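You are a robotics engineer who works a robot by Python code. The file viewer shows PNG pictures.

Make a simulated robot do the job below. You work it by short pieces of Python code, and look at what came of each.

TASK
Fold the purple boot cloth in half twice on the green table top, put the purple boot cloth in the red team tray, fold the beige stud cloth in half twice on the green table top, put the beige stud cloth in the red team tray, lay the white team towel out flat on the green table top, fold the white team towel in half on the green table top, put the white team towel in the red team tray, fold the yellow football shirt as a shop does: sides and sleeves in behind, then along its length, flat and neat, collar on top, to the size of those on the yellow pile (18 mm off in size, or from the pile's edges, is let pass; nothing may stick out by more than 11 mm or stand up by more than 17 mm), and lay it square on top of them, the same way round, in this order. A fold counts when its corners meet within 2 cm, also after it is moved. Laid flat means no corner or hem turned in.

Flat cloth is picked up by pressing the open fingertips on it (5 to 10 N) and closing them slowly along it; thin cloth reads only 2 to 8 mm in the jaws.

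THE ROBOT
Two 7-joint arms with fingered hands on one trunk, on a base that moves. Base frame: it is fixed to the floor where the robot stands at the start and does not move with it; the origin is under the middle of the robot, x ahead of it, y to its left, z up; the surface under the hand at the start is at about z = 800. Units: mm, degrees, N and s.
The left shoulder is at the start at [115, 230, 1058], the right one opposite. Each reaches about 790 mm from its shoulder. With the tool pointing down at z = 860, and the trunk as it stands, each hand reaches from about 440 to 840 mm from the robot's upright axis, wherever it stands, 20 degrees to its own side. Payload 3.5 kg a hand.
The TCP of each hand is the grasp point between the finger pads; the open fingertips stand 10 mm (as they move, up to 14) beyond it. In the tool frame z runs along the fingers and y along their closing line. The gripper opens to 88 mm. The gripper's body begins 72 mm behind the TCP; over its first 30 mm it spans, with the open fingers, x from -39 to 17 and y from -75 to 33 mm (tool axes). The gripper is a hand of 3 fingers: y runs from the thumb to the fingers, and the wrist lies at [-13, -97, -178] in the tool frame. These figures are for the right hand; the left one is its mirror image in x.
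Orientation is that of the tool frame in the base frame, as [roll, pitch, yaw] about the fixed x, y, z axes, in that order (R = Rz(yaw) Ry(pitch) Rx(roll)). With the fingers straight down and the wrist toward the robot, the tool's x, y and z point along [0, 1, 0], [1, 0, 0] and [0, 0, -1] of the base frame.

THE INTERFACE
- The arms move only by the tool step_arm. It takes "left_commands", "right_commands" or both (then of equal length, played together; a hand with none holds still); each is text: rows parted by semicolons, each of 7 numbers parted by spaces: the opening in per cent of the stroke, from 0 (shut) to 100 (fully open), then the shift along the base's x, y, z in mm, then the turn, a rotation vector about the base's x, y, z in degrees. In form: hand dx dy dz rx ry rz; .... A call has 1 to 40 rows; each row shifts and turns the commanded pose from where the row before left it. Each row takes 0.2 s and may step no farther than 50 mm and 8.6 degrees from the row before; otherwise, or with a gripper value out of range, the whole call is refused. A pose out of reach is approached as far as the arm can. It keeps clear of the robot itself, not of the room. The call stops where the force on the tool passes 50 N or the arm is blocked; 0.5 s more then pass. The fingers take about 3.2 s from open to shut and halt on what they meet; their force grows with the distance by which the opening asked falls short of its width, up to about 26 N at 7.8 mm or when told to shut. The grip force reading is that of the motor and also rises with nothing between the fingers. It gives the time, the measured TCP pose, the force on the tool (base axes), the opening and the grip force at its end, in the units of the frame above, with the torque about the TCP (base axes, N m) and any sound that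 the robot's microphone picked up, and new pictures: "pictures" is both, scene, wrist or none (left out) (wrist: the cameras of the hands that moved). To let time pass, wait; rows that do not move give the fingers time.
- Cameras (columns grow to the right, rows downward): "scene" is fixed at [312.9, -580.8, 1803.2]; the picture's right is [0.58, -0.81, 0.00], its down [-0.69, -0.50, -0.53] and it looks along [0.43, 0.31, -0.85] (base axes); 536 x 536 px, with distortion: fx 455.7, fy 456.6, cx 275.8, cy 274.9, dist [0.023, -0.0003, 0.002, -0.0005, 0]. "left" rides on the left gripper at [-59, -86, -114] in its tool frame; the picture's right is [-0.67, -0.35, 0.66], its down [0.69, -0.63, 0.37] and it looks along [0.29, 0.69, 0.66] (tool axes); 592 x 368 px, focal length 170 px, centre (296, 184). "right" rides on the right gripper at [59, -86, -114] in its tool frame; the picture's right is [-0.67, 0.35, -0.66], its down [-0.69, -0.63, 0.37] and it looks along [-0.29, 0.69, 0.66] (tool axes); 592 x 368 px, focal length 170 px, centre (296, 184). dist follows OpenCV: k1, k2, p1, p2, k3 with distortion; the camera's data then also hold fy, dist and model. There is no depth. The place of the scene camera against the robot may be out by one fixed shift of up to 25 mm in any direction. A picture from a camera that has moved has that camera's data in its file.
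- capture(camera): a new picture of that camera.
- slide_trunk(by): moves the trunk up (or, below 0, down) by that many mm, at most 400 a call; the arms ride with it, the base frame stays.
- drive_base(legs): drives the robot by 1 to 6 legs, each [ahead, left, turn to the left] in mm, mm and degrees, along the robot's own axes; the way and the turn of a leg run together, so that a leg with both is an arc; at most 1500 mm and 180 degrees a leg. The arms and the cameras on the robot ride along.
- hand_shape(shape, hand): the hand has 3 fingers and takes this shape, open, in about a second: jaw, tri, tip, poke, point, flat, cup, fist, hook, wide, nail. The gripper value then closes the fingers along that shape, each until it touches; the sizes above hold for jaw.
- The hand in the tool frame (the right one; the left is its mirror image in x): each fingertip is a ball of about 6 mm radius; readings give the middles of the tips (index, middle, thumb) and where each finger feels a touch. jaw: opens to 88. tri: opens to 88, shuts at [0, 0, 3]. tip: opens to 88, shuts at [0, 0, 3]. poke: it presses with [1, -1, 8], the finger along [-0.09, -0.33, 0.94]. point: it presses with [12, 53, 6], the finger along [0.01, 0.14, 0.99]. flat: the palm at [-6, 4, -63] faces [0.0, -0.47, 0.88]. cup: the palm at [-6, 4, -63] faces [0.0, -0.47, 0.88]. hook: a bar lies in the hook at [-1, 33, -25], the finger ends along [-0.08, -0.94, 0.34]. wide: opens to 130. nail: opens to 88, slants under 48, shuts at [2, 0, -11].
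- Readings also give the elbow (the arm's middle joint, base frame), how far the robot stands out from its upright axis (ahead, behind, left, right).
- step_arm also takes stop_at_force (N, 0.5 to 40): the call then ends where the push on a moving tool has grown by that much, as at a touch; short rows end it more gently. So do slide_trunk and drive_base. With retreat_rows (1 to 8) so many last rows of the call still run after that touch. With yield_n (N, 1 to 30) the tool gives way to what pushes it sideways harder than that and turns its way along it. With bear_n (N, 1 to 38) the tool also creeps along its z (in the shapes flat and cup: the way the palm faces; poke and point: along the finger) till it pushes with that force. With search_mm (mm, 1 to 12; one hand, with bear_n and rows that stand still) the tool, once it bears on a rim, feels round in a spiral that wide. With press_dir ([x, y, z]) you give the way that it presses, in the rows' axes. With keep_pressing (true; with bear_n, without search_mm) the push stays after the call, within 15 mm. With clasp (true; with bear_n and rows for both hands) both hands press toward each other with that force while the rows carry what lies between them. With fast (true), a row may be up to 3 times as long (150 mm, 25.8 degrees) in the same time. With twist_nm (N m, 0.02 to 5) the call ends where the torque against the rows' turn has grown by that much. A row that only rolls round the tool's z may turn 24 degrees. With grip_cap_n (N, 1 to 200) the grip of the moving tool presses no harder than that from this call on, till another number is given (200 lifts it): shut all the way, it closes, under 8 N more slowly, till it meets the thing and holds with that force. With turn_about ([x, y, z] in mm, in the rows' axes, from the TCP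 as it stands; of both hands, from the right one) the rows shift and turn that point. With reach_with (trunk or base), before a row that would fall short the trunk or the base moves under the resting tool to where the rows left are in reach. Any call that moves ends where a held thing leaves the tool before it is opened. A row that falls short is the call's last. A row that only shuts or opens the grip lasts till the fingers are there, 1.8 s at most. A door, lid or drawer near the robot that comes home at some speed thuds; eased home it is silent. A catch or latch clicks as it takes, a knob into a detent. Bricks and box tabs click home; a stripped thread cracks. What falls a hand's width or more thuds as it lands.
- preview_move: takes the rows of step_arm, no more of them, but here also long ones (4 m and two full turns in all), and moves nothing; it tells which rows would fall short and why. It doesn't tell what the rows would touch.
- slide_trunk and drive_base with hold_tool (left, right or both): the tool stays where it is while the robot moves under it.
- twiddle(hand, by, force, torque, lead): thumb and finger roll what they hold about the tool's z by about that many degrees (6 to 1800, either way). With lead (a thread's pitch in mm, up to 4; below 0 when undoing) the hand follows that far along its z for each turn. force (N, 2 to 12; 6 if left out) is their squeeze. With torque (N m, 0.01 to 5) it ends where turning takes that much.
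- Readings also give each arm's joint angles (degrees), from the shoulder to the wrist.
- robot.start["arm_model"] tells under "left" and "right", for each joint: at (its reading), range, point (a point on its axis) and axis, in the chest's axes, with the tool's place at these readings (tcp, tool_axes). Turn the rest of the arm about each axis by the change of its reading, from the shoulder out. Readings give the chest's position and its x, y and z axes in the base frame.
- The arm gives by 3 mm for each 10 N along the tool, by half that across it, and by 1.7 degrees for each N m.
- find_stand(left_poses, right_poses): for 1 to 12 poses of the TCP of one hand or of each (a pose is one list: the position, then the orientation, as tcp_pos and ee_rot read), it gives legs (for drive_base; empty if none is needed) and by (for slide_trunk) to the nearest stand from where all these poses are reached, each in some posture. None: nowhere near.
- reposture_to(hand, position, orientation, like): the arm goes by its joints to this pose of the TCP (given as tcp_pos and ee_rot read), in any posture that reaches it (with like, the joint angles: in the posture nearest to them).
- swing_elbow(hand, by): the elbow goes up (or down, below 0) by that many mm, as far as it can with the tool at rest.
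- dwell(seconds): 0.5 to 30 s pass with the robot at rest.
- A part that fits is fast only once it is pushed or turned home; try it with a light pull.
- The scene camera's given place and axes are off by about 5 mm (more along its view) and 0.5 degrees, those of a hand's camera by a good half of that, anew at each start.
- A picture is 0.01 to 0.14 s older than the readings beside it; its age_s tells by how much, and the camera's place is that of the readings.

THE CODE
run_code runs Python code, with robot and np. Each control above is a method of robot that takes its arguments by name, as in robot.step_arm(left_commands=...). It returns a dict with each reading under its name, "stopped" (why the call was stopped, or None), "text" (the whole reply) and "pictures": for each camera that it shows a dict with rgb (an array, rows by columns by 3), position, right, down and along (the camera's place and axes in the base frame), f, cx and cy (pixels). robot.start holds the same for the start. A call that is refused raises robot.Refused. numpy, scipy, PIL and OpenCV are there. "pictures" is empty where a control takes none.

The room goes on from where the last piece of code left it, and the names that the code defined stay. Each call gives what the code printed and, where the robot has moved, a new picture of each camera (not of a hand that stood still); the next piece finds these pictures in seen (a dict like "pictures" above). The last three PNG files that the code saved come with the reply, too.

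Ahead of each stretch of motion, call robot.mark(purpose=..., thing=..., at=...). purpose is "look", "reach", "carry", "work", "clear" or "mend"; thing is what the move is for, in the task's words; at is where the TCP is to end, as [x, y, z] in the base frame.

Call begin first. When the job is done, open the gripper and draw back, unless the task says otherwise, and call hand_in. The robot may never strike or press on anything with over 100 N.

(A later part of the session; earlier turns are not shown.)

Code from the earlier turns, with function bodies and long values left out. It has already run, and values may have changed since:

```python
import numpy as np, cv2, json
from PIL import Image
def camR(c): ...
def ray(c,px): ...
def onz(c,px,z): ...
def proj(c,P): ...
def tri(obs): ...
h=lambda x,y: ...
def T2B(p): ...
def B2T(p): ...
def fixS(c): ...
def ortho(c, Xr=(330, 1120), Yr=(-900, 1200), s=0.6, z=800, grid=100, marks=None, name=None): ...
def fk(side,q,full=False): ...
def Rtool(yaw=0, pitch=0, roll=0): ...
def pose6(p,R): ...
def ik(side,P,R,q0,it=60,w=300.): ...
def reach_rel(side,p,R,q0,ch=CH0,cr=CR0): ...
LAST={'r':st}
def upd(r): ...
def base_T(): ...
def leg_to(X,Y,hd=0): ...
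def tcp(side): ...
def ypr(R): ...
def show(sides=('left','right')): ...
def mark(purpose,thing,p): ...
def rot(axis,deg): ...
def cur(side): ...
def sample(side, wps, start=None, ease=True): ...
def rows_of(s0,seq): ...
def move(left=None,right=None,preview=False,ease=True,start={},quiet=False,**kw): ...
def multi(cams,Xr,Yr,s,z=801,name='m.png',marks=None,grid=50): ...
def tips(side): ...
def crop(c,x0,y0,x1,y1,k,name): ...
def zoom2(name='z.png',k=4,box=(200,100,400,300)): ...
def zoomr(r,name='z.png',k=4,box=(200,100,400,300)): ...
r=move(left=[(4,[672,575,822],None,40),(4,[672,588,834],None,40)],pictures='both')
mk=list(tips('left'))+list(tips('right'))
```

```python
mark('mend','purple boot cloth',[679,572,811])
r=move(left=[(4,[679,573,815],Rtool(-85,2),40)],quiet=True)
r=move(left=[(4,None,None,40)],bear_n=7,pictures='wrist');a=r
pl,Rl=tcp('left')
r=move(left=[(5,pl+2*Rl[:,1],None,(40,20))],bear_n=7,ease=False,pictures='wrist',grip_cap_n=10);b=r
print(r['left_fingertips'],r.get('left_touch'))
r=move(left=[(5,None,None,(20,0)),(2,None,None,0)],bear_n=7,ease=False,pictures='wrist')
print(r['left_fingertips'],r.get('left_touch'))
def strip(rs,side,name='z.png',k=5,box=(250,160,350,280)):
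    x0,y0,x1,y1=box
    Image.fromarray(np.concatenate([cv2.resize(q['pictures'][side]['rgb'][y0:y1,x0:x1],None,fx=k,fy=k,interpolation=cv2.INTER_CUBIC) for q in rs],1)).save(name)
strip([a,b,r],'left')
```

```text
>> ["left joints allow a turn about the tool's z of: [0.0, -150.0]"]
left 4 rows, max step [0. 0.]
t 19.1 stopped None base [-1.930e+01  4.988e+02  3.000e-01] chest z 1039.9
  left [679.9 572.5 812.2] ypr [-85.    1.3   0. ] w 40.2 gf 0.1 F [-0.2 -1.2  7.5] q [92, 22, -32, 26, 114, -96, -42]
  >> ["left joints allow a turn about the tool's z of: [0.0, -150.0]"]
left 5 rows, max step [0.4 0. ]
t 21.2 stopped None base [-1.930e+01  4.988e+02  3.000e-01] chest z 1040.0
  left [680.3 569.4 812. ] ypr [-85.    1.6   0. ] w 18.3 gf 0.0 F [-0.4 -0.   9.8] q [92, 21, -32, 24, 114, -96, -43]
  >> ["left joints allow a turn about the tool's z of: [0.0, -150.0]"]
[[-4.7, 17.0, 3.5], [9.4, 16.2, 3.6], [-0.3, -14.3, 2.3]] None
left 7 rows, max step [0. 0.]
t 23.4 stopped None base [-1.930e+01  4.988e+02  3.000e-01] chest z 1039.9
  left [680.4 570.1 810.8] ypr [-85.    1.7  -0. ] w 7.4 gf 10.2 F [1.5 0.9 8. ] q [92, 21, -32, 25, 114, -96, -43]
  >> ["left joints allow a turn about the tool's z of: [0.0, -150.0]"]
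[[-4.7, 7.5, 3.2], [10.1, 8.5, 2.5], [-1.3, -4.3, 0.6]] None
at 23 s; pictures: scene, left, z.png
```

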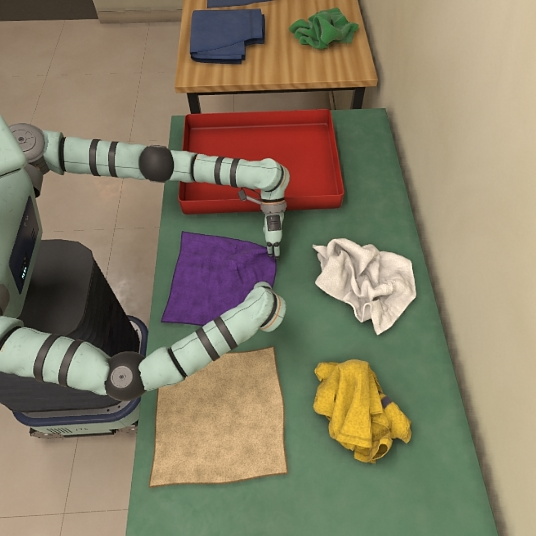

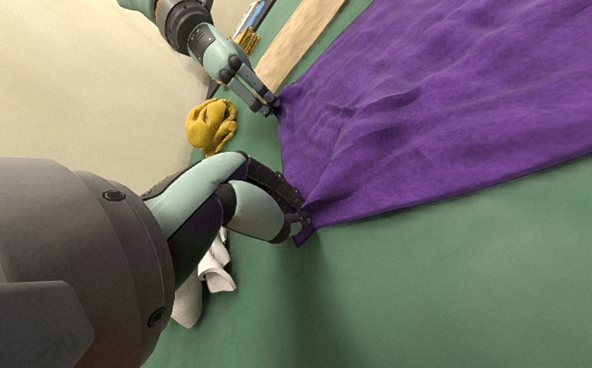

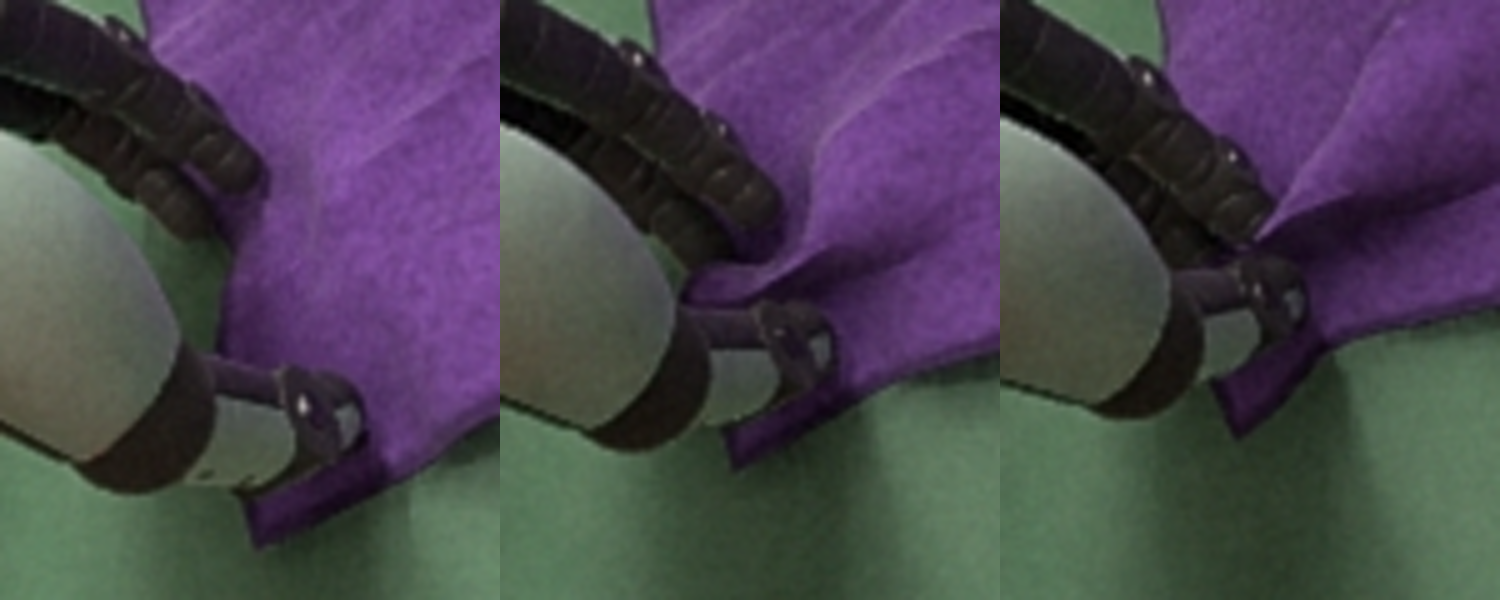

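```python
mark('work','purple boot cloth',[520,595,900])
RL=Rtool(-85,2);RR_=Rtool(86)
r=move(left=[(3,[662,574,842],None,0),(4,[610,582,888],rot('y',-8)@RL,0),(4,[535,594,900],rot('y',-22)@RL,0)],
       right=[(3,[636,396,845],None,0),(4,[585,403,890],rot('y',-8)@RR_,0),(4,[510,415,902],rot('y',-22)@RR_,0)],grip_cap_n=12,pictures='both')
zoomr(r)
mk=list(tips('left'))+list(tips('right'))
multi([r['pictures'][k] for k in ('scene','left','right')],(360,720),(340,700),1.5,z=802,marks=mk)
```

```text
left 11 rows, max step [25.4  3.5]
right 11 rows, max step [25.4  3.5]
t 26.7 stopped None base [-1.930e+01  4.988e+02  3.000e-01] chest z 1039.9
  left [530.6 595.3 899.3] ypr [-86.3   3.7  22. ] w 4.3 gf 12.1 F [ 1.  -0.9 -0.9] q [65, 50, -26, 113, 102, -88, -6]
  right [510.6 414.8 901.1] ypr [ 86.2   1.3 -21.9] w 0.0 gf 11.8 F [-0.3 -0.8  0.9] q [76, 61, -44, 118, 100, -73, -1]
  >> ["left joints allow a turn about the tool's z of: [240.0, -140.0]", "right joints allow a turn about the tool's z of: [100.0, -240.0]"]
at 27 s; pictures: scene, right, left, z.png, m.png
```

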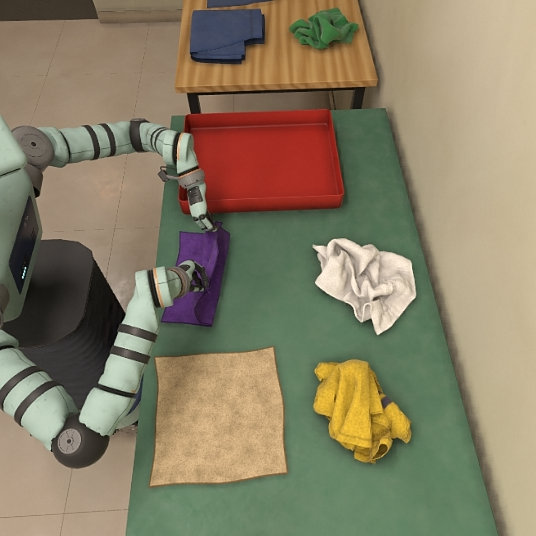

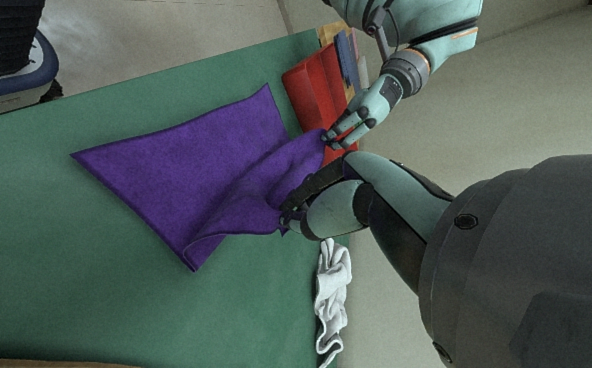

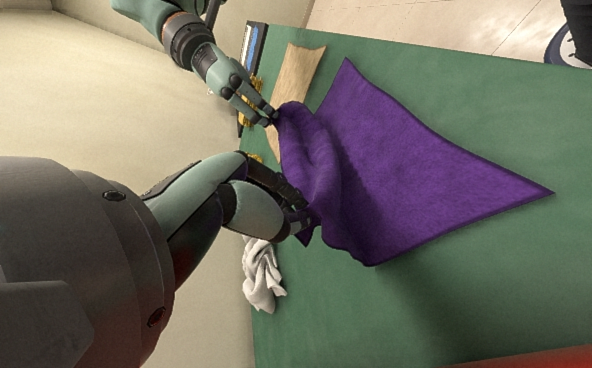

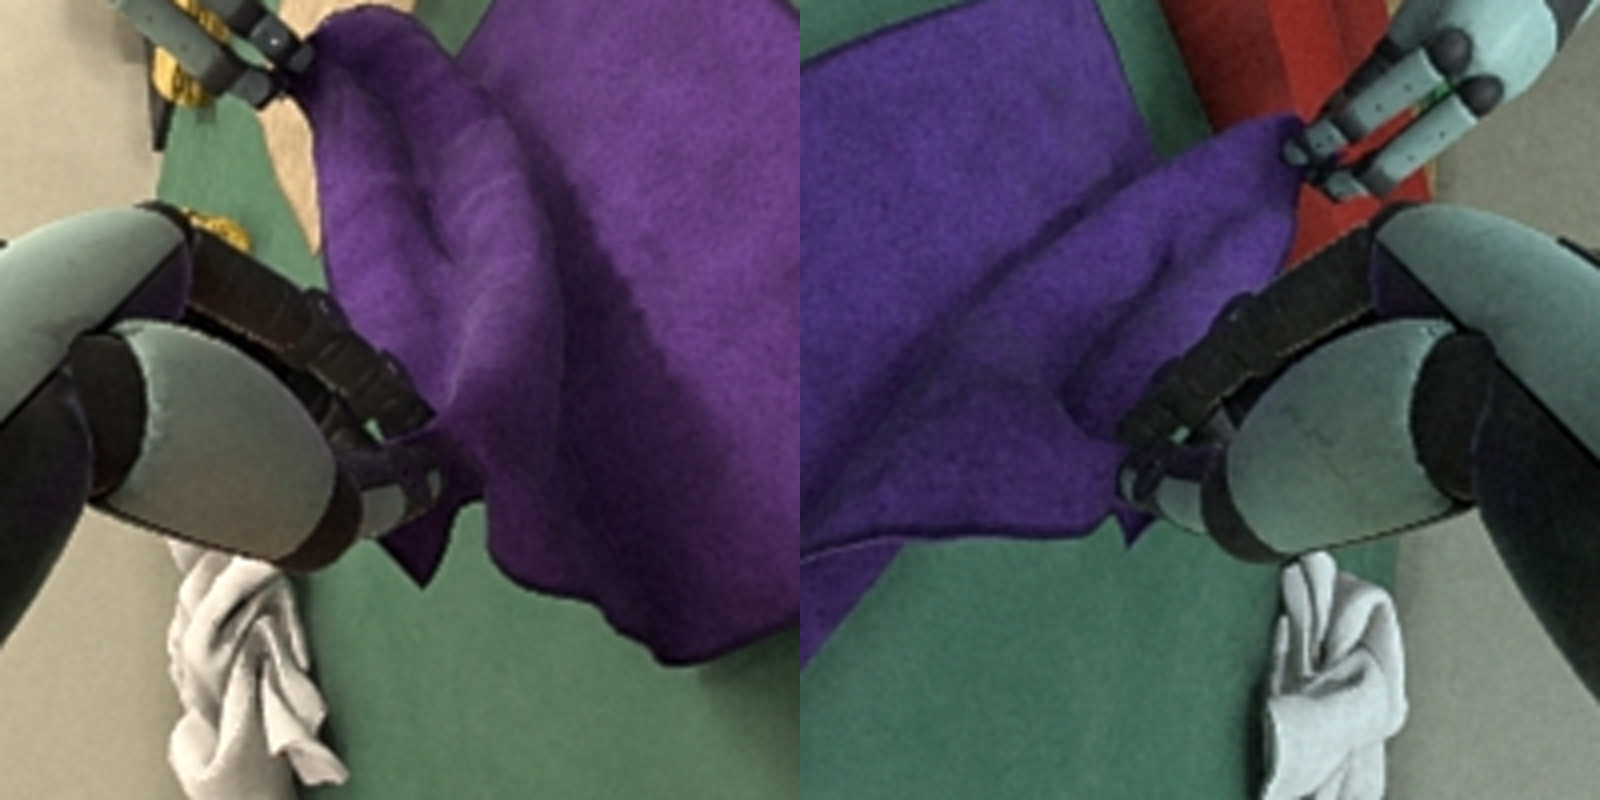

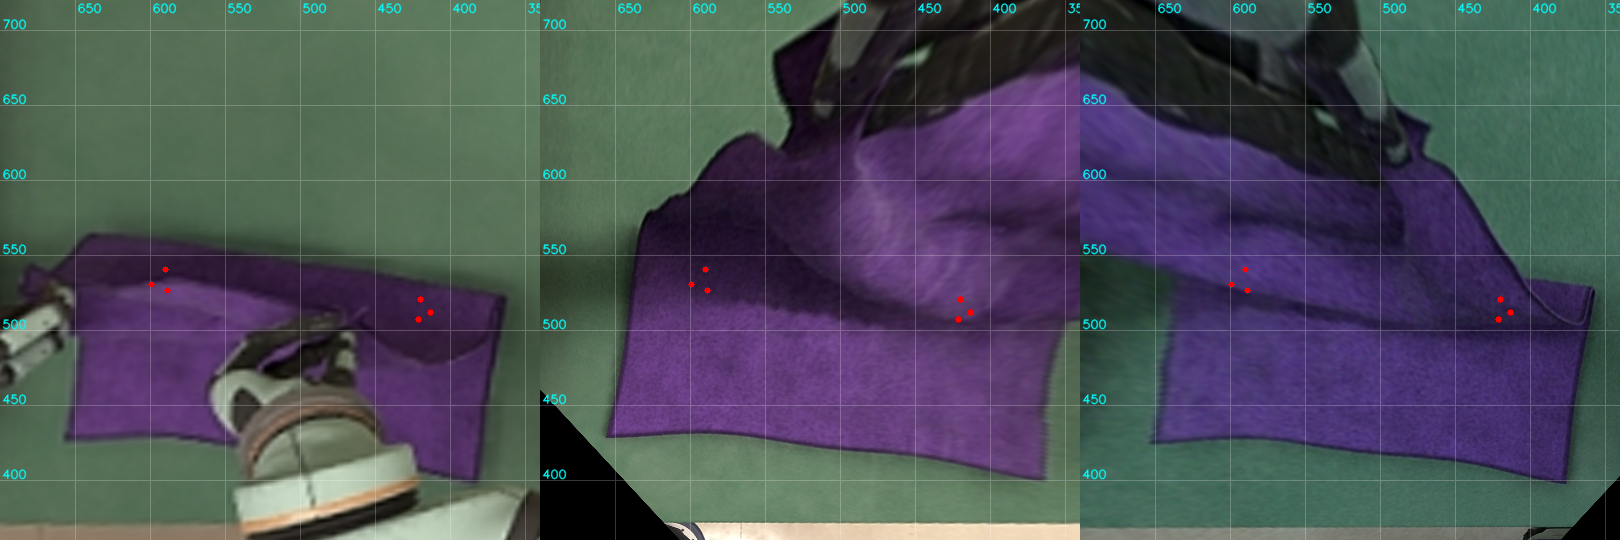

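```python
for ln in (40,50):
  move(left=[(4,[478,601,868],rot('y',-ln+8)@RL,0),(4,[444,607,822],rot('y',-ln)@RL,0)],
       right=[(4,[450,421,868],rot('y',-ln+8)@RR_,0),(4,[412,424,822],rot('y',-ln)@RR_,0)],preview=True)
print(LAST['r']['left_elbow'],LAST['r']['right_elbow'],LAST['r']['right_fingertips'],LAST['r']['left_fingertips'])
```

```text
left 8 rows, max step [20.3  2.5]
right 8 rows, max step [22.9  2.5]
right hand would fall short: row 8 (row 8: joint 4 at its end (1 is at the shoulder); short by 4.0 mm and 1.0 degrees; the last pose is in reach with the trunk moved by 50.0 mm; with reach_with the robot looks for a place from which the rows are in reach)
left fingertips at the last pose, as now bent (base frame): [[744.0, 27.0, 816.0], [753.0, 20.0, 827.0], [755.0, 32.0, 821.0]]
right fingertips at the last pose, as now bent (base frame): [[592.0, -53.0, 817.0], [597.0, -63.0, 826.0], [587.0, -60.0, 821.0]]
left 8 rows, max step [20.3  5. ]
right 8 rows, max step [22.9  5. ]
right hand would fall short: row 6, 7, 8 (row 6: joint 4 at its end (1 is at the shoulder); short by 16.0 mm and 2.0 degrees; the last pose is in reach with the trunk moved by 50.0 mm; with reach_with the robot looks for a place from which the rows are in reach)
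left fingertips at the last pose, as now bent (base frame): [[745.0, 26.0, 816.0], [753.0, 20.0, 829.0], [755.0, 32.0, 821.0]]
right fingertips at the last pose, as now bent (base frame): [[593.0, -54.0, 817.0], [597.0, -62.0, 827.0], [587.0, -60.0, 821.0]]
[909.0, 314.0, 929.0] [255.0, -214.0, 999.0] [[5.6, 5.8, 2.9], [-8.8, 5.4, 2.7], [-0.6, -1.7, 1.2]] [[-6.0, 6.4, 2.9], [9.5, 6.1, 2.2], [-0.2, -3.8, 1.0]]
at 27 s; pictures: scene
```

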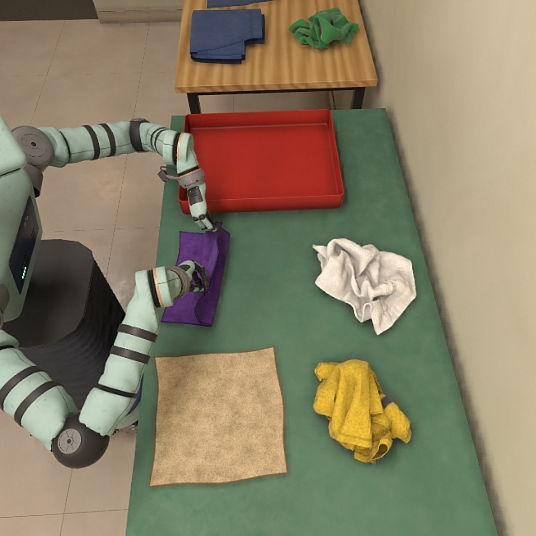

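```python
mark('work','purple boot cloth',[444,607,822])
r=upd(robot.slide_trunk(by=70,hold_tool='both'));show();print(r['chest position'],r['chest axes'])
W=dict(left=[(4,[478,601,868],rot('y',-38)@RL,0),(4,[444,607,824],rot('y',-48)@RL,0)],
       right=[(4,[450,421,868],rot('y',-38)@RR_,0),(4,[412,424,824],rot('y',-48)@RR_,0)])
p=move(**W,preview=True)
if 'every row' in p['text']:
    r=move(**W,pictures='both');zoomr(r)
    mk=list(tips('left'))+list(tips('right'))
    multi([r['pictures'][k] for k in ('scene','left','right')],(360,620),(340,700),1.5,z=803,marks=mk)
```

```text
t 28.6 stopped None base [-1.930e+01  4.988e+02  3.000e-01] chest z 1118.1
  left [531.3 595.1 898.2] ypr [-86.3   3.8  21.9] w 4.3 gf 12.3 F [0.5 0.6 1.3] q [52, 42, -29, 103, 92, -81, -20]
  right [510.7 414.9 900. ] ypr [ 86.2   1.3 -21.9] w 0.0 gf 12.0 F [ 0.5 -0.8  1. ] q [64, 54, -50, 109, 91, -65, -12]
[395.6, 301.5, 1118.1] [[0.6156, -0.7674, -0.1794], [0.78, 0.6258, 0.0001], [0.1122, -0.14, 0.9838]]
left 8 rows, max step [20.3  4. ]
right 8 rows, max step [22.8  4. ]
every row is in reach
left fingertips at the last pose, as now bent (base frame): [[744.0, 27.0, 819.0], [752.0, 21.0, 831.0], [755.0, 33.0, 824.0]]
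right fingertips at the last pose, as now bent (base frame): [[593.0, -54.0, 820.0], [597.0, -62.0, 830.0], [587.0, -60.0, 824.0]]
left 8 rows, max step [20.3  4. ]
right 8 rows, max step [22.8  4. ]
t 30.7 stopped None base [-1.930e+01  4.988e+02  3.000e-01] chest z 1118.1
  left [442.7 607.1 825.1] ypr [-87.8   5.2  48.5] w 4.3 gf 12.3 F [-2.5  0.7 -0.4] q [17, 38, -27, 128, 49, -56, -38]
  right [411.6 424.1 825.7] ypr [ 87.3   3.1 -48.1] w 0.0 gf 11.8 F [-1.4  0.1  1.2] q [31, 49, -50, 134, 27, -57, -3]
  >> ["left joints allow a turn about the tool's z of: [300.0, -60.0]", "right joints allow a turn about the tool's z of: [70.0, -310.0]"]
at 31 s; pictures: scene, right, left, z.png, m.png
```

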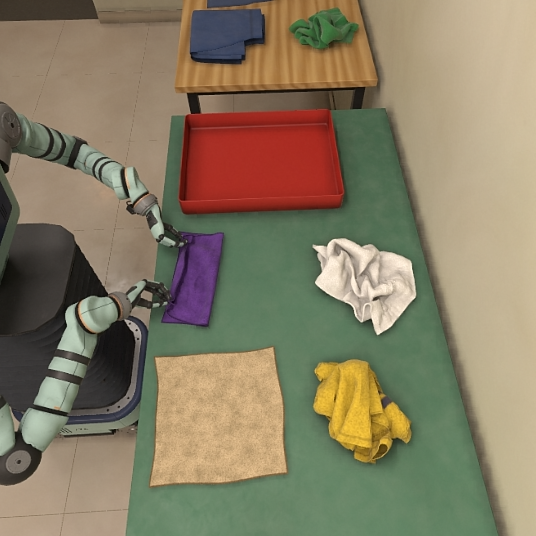

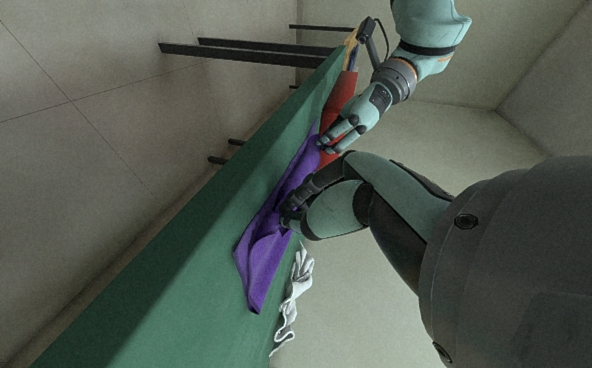

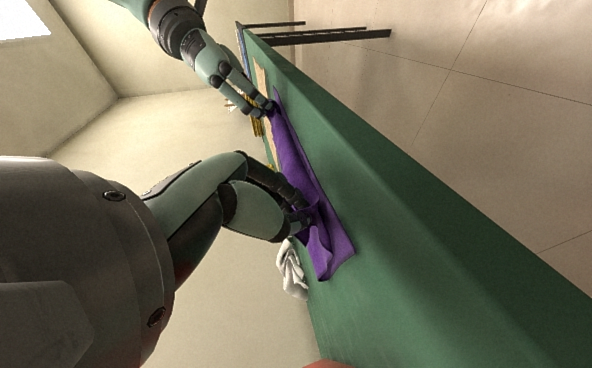

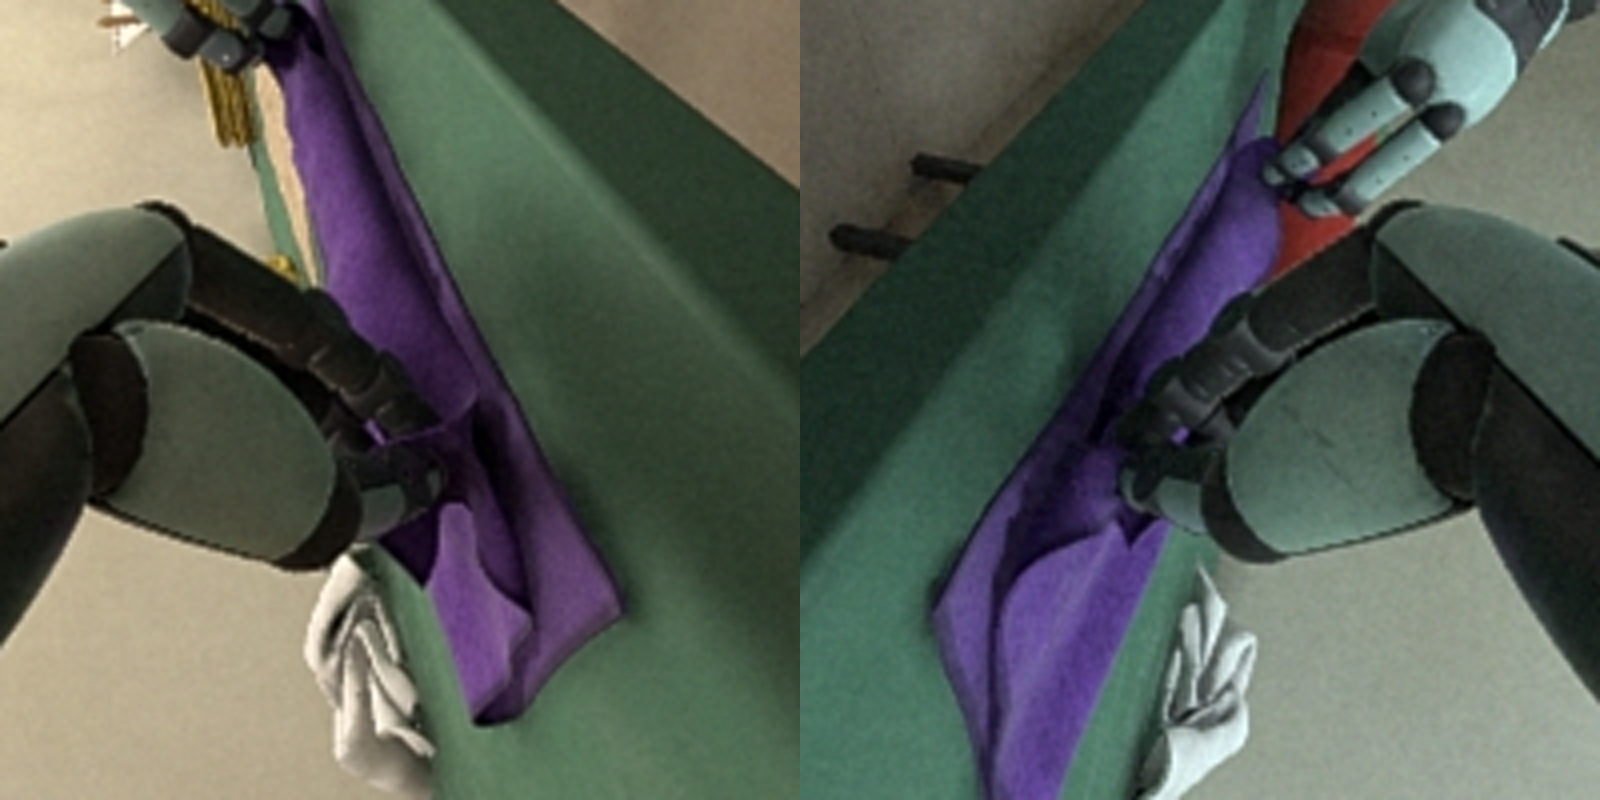

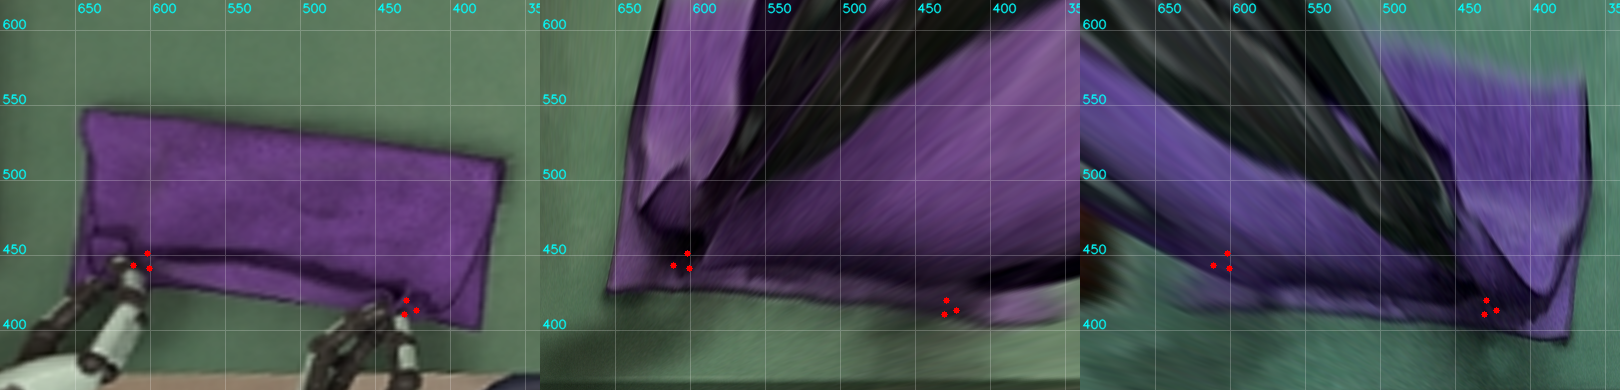

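```python
show()
mark('mend','purple boot cloth',[588,590,880])
W=dict(left=[(4,[500,600,888],None,0),(3,[568,592,912],None,0),(3,[590,590,880],None,0)],
       right=[(4,[470,418,888],None,0),(3,[541,410,912],None,0),(3,[564,407,876],None,0)])
p=move(**W,preview=True)
def chk(r,Xr=(360,720),Yr=(340,700),s=1.5,z=803,cams=('scene','left','right')):
    mk=list(tips('left'))+list(tips('right'))
    ps=dict(r['pictures']) if r is not None else {}
    for k in cams:
        if k not in ps: ps[k]=robot.capture(camera=k)['pictures'][k]
    multi([ps[k] for k in cams],Xr,Yr,s,z=z,marks=mk); return ps
if 'every row' in p['text']:
    r=move(**W,pictures='both');zoomr(r);chk(r,(360,660))
```

```text
t 30.7 stopped None base [-1.930e+01  4.988e+02  3.000e-01] chest z 1118.1
  left [442.7 607.1 825.1] ypr [-87.8   5.2  48.5] w 4.3 gf 12.3 F [-2.5  0.7 -0.4] q [17, 38, -27, 128, 49, -56, -38]
  right [411.6 424.1 825.7] ypr [ 87.3   3.1 -48.1] w 0.0 gf 11.8 F [-1.4  0.1  1.2] q [31, 49, -50, 134, 27, -57, -3]
left 10 rows, max step [28.1  0. ]
right 10 rows, max step [29.2  0. ]
every row is in reach
left fingertips at the last pose, as now bent (base frame): [[823.0, -99.0, 874.0], [831.0, -105.0, 886.0], [833.0, -93.0, 879.0]]
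right fingertips at the last pose, as now bent (base frame): [[674.0, -184.0, 870.0], [679.0, -192.0, 881.0], [669.0, -190.0, 875.0]]
left 10 rows, max step [28.1  0. ]
right 10 rows, max step [29.2  0. ]
t 33.3 stopped None base [-1.930e+01  4.988e+02  3.000e-01] chest z 1118.1
  left [590.8 590.1 879.4] ypr [-87.8   5.2  48.4] w 4.3 gf 11.7 F [-0.7  0.2  1.4] q [44, 34, -27, 101, 65, -57, -44]
  right [564.3 406.9 875.8] ypr [ 87.2   3.1 -48. ] w 0.0 gf 11.6 F [-1.8 -1.3  0.6] q [54, 52, -50, 109, 54, -44, -20]
  >> ["left joints allow a turn about the tool's z of: [280.0, -60.0]", "right joints allow a turn about the tool's z of: [80.0, -280.0]"]
at 33 s; pictures: scene, right, left, z.png, m.png
```

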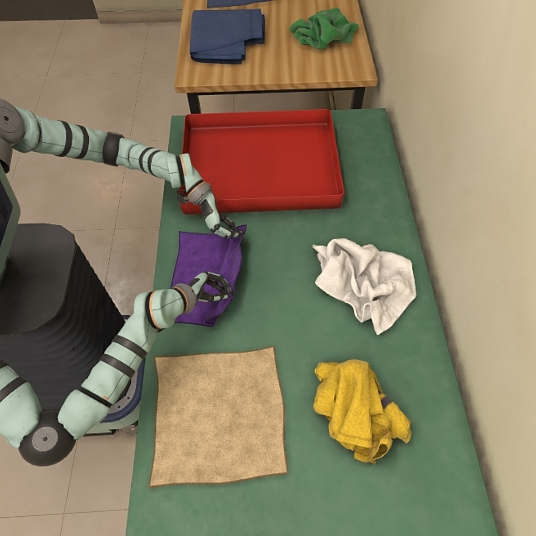

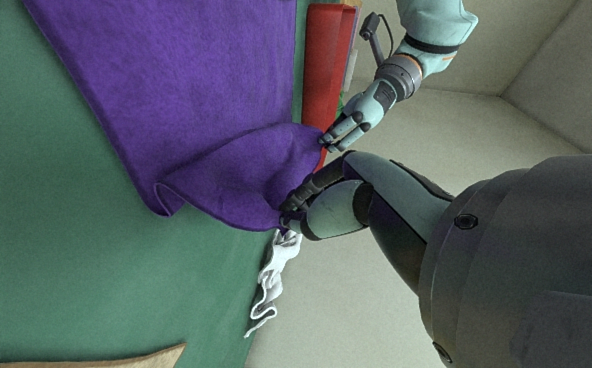

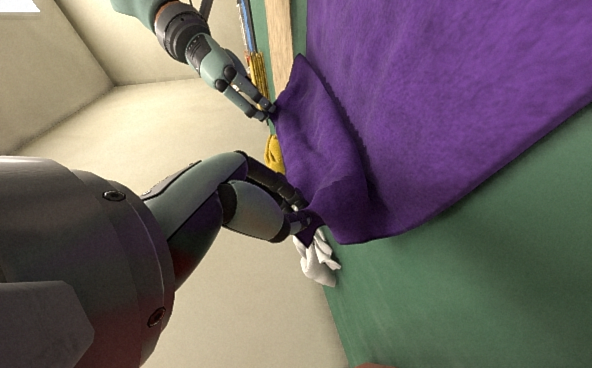

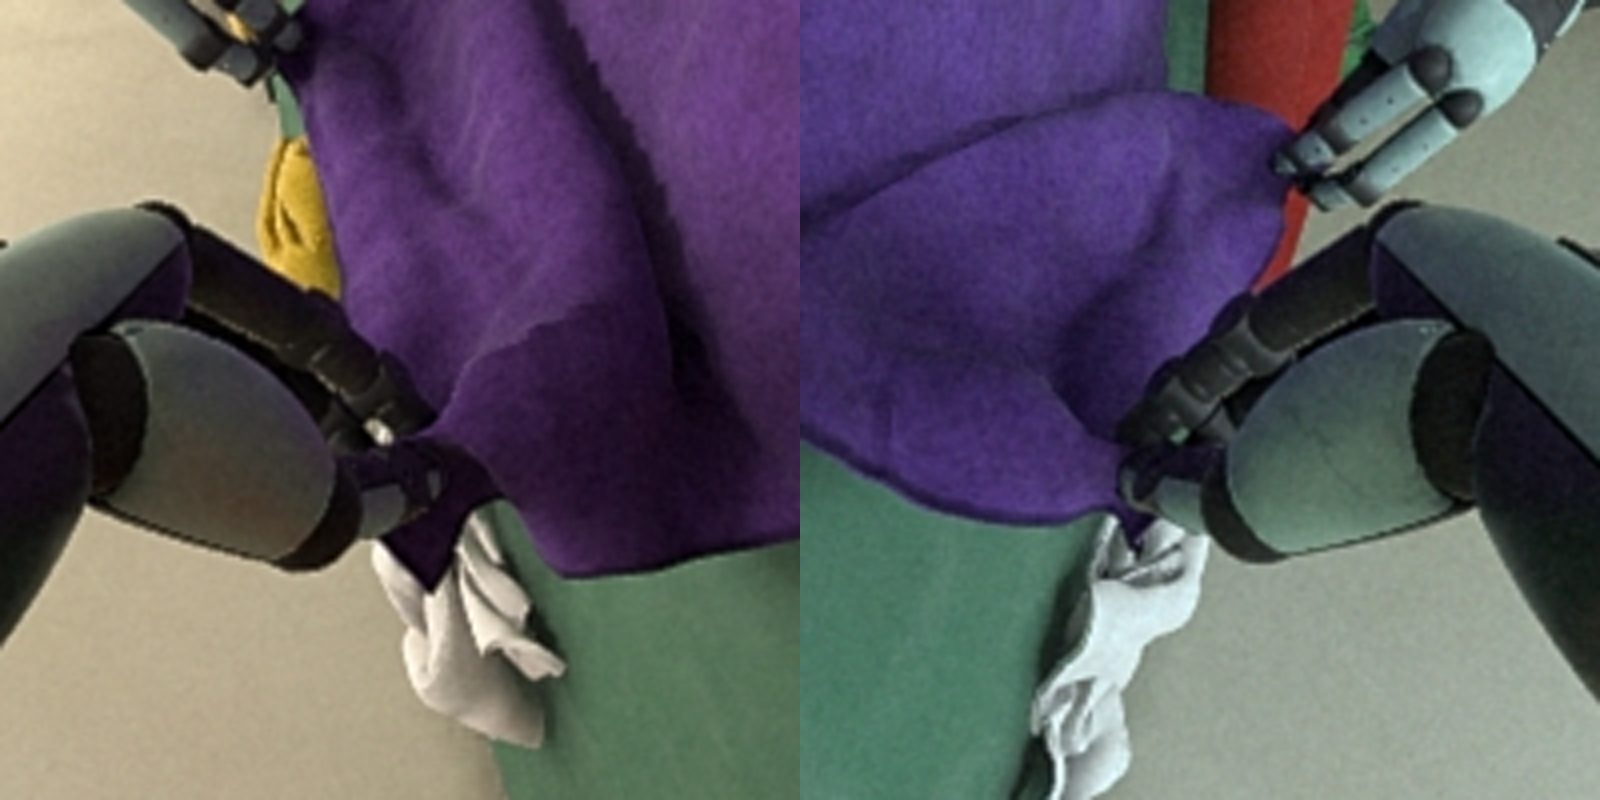

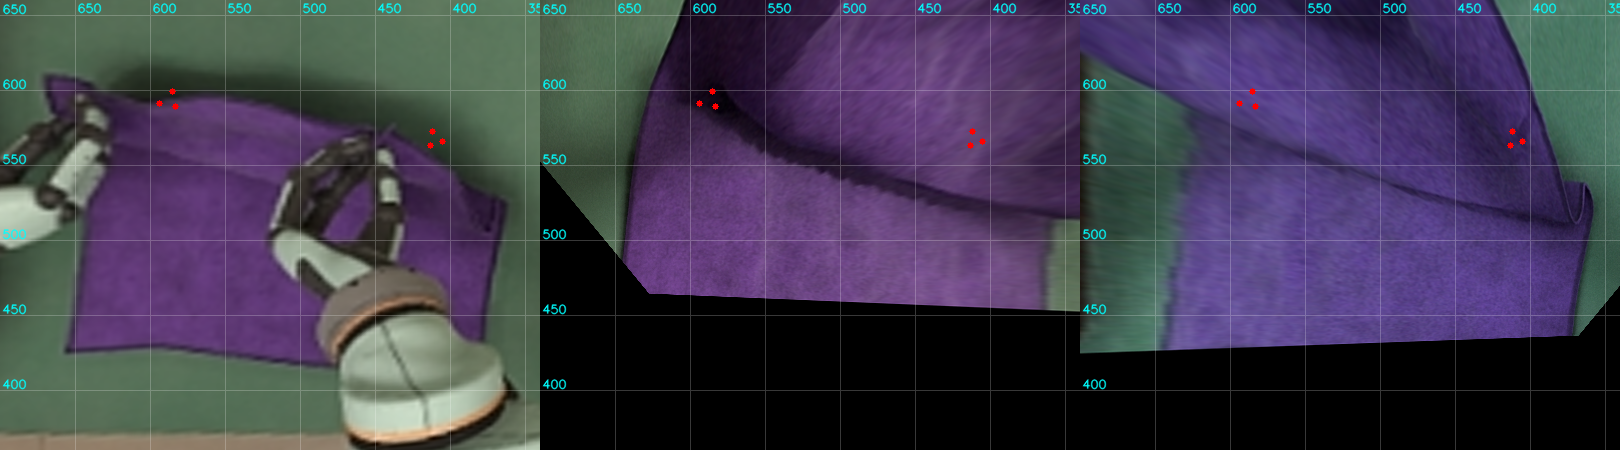

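```python
mark('work','purple boot cloth',[476,604,836])
W=dict(left=[(2,[592,590,897],None,0),(3,[545,595,893],rot('y',-51)@RL,0),(3,[500,601,868],rot('y',-55)@RL,0),(3,[477,605,838],rot('y',-58)@RL,0)],
       right=[(2,[572,405,905],None,0),(3,[520,410,903],rot('y',-51)@RR_,0),(3,[470,416,874],rot('y',-55)@RR_,0),(3,[443,419,838],rot('y',-58)@RR_,0)])
p=move(**W,preview=True)
if 'every row' in p['text']:
    r=move(**W,pictures='both');zoomr(r);chk(r,(360,660),s=2.5,cams=('scene',))
```

```text
left 11 rows, max step [19.4  1.3]
right 11 rows, max step [21.4  1.3]
every row is in reach
left fingertips at the last pose, as now bent (base frame): [[764.0, -1.0, 832.0], [770.0, -6.0, 846.0], [774.0, 5.0, 837.0]]
right fingertips at the last pose, as now bent (base frame): [[609.0, -82.0, 832.0], [612.0, -89.0, 844.0], [603.0, -88.0, 837.0]]
left 11 rows, max step [19.4  1.3]
right 11 rows, max step [21.4  1.3]
t 36.0 stopped None base [-1.930e+01  4.988e+02  3.000e-01] chest z 1118.0
  left [476.9 605.  838.4] ypr [-89.5   5.3  57.8] w 4.3 gf 11.6 F [ 1.2 -0.4  0. ] q [19, 36, -27, 123, 45, -47, -47]
  right [442.7 419.5 837.8] ypr [ 87.8   3.4 -58.2] w 0.0 gf 11.8 F [-1.2 -1.5  1. ] q [29, 48, -48, 130, 17, -49, -10]
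  >> ["left joints allow a turn about the tool's z of: [260.0, -60.0]", "right joints allow a turn about the tool's z of: [60.0, -240.0]"]
at 36 s; pictures: scene, right, left, z.png, m.png
```

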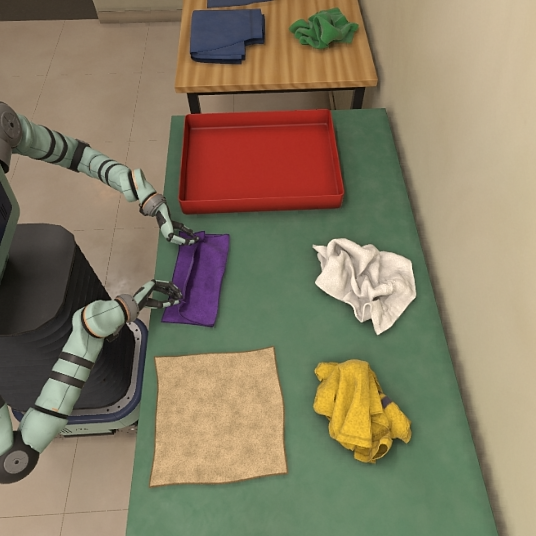

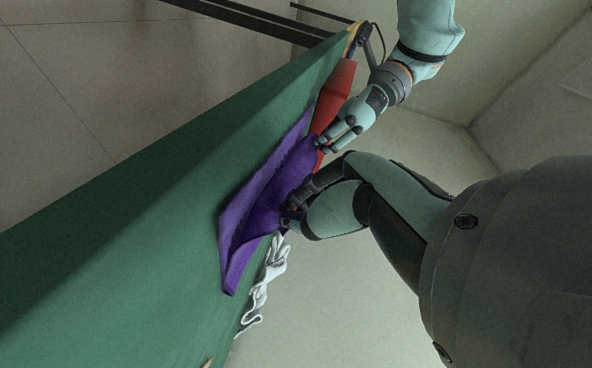

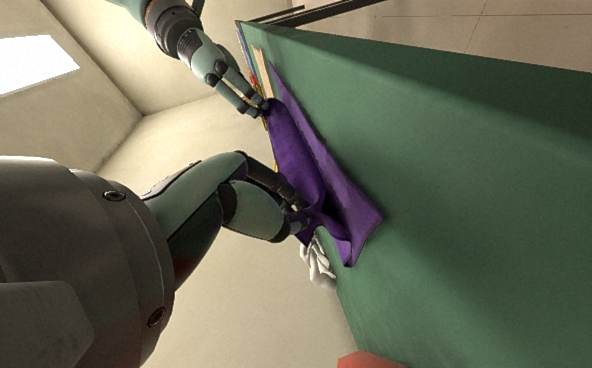

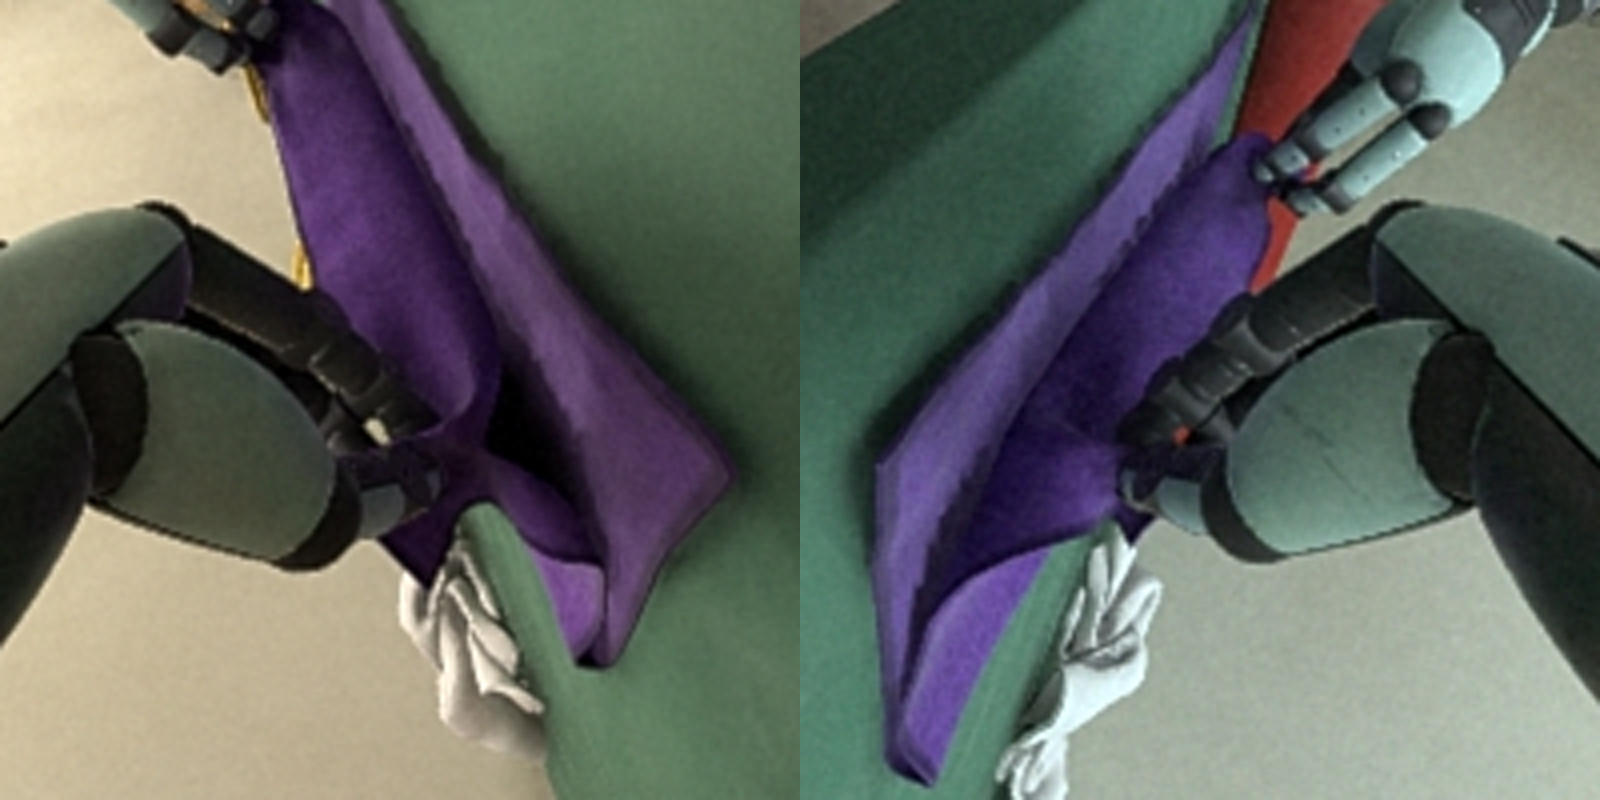

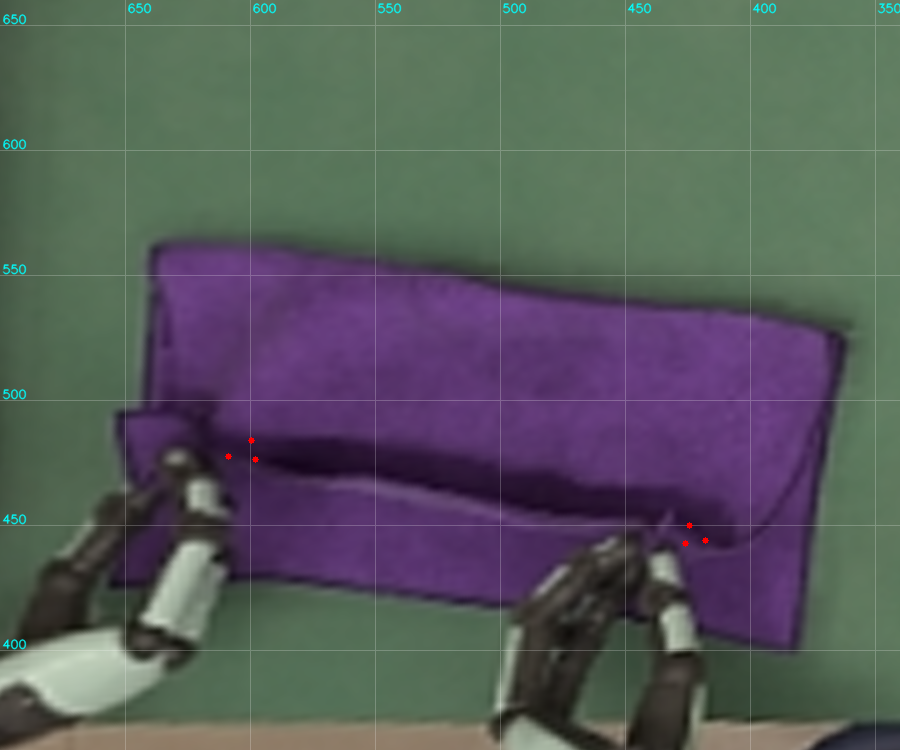

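```python
mark('clear','purple boot cloth',[425,620,860])
W=dict(left=[(2,[466,607,834],None,40),(3,[445,615,836],None,40),(3,[425,622,862],rot('y',-45)@RL,40)],
       right=[(2,[434,418,834],None,40),(3,[414,412,836],None,40),(3,[402,405,862],rot('y',-45)@RR_,40)])
p=move(**W,preview=True)
if 'every row' in p['text']:
    r=move(**W,pictures='both');zoomr(r);chk(r,(360,660),s=2.5,cams=('scene',))
```

```text
left 8 rows, max step [15.   4.3]
right 8 rows, max step [13.4  4.4]
every row is in reach
left fingertips at the last pose, as now bent (base frame): [[744.0, 51.0, 856.0], [753.0, 44.0, 868.0], [755.0, 56.0, 861.0]]
right fingertips at the last pose, as now bent (base frame): [[572.0, -58.0, 857.0], [576.0, -67.0, 866.0], [566.0, -65.0, 861.0]]
left 8 rows, max step [15.   4.3]
right 8 rows, max step [13.4  4.4]
t 38.1 stopped None base [-1.930e+01  4.988e+02  3.000e-01] chest z 1117.7
  left [425.  621.4 862.1] ypr [-87.8   4.7  45.2] w 39.8 gf 0.2 F [-1.   0.2 -0.3] q [19, 43, -23, 135, 58, -65, -30]
  right [401.7 404.7 862.1] ypr [ 87.4   3.1 -44.8] w 40.2 gf 0.0 F [-0.7 -0.4  0. ] q [33, 56, -45, 140, 40, -62, -1]
  >> ["left joints allow a turn about the tool's z of: [290.0, -60.0]", "right joints allow a turn about the tool's z of: [80.0, -300.0]"]
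at 38 s; pictures: scene, right, left, z.png, m.png
```

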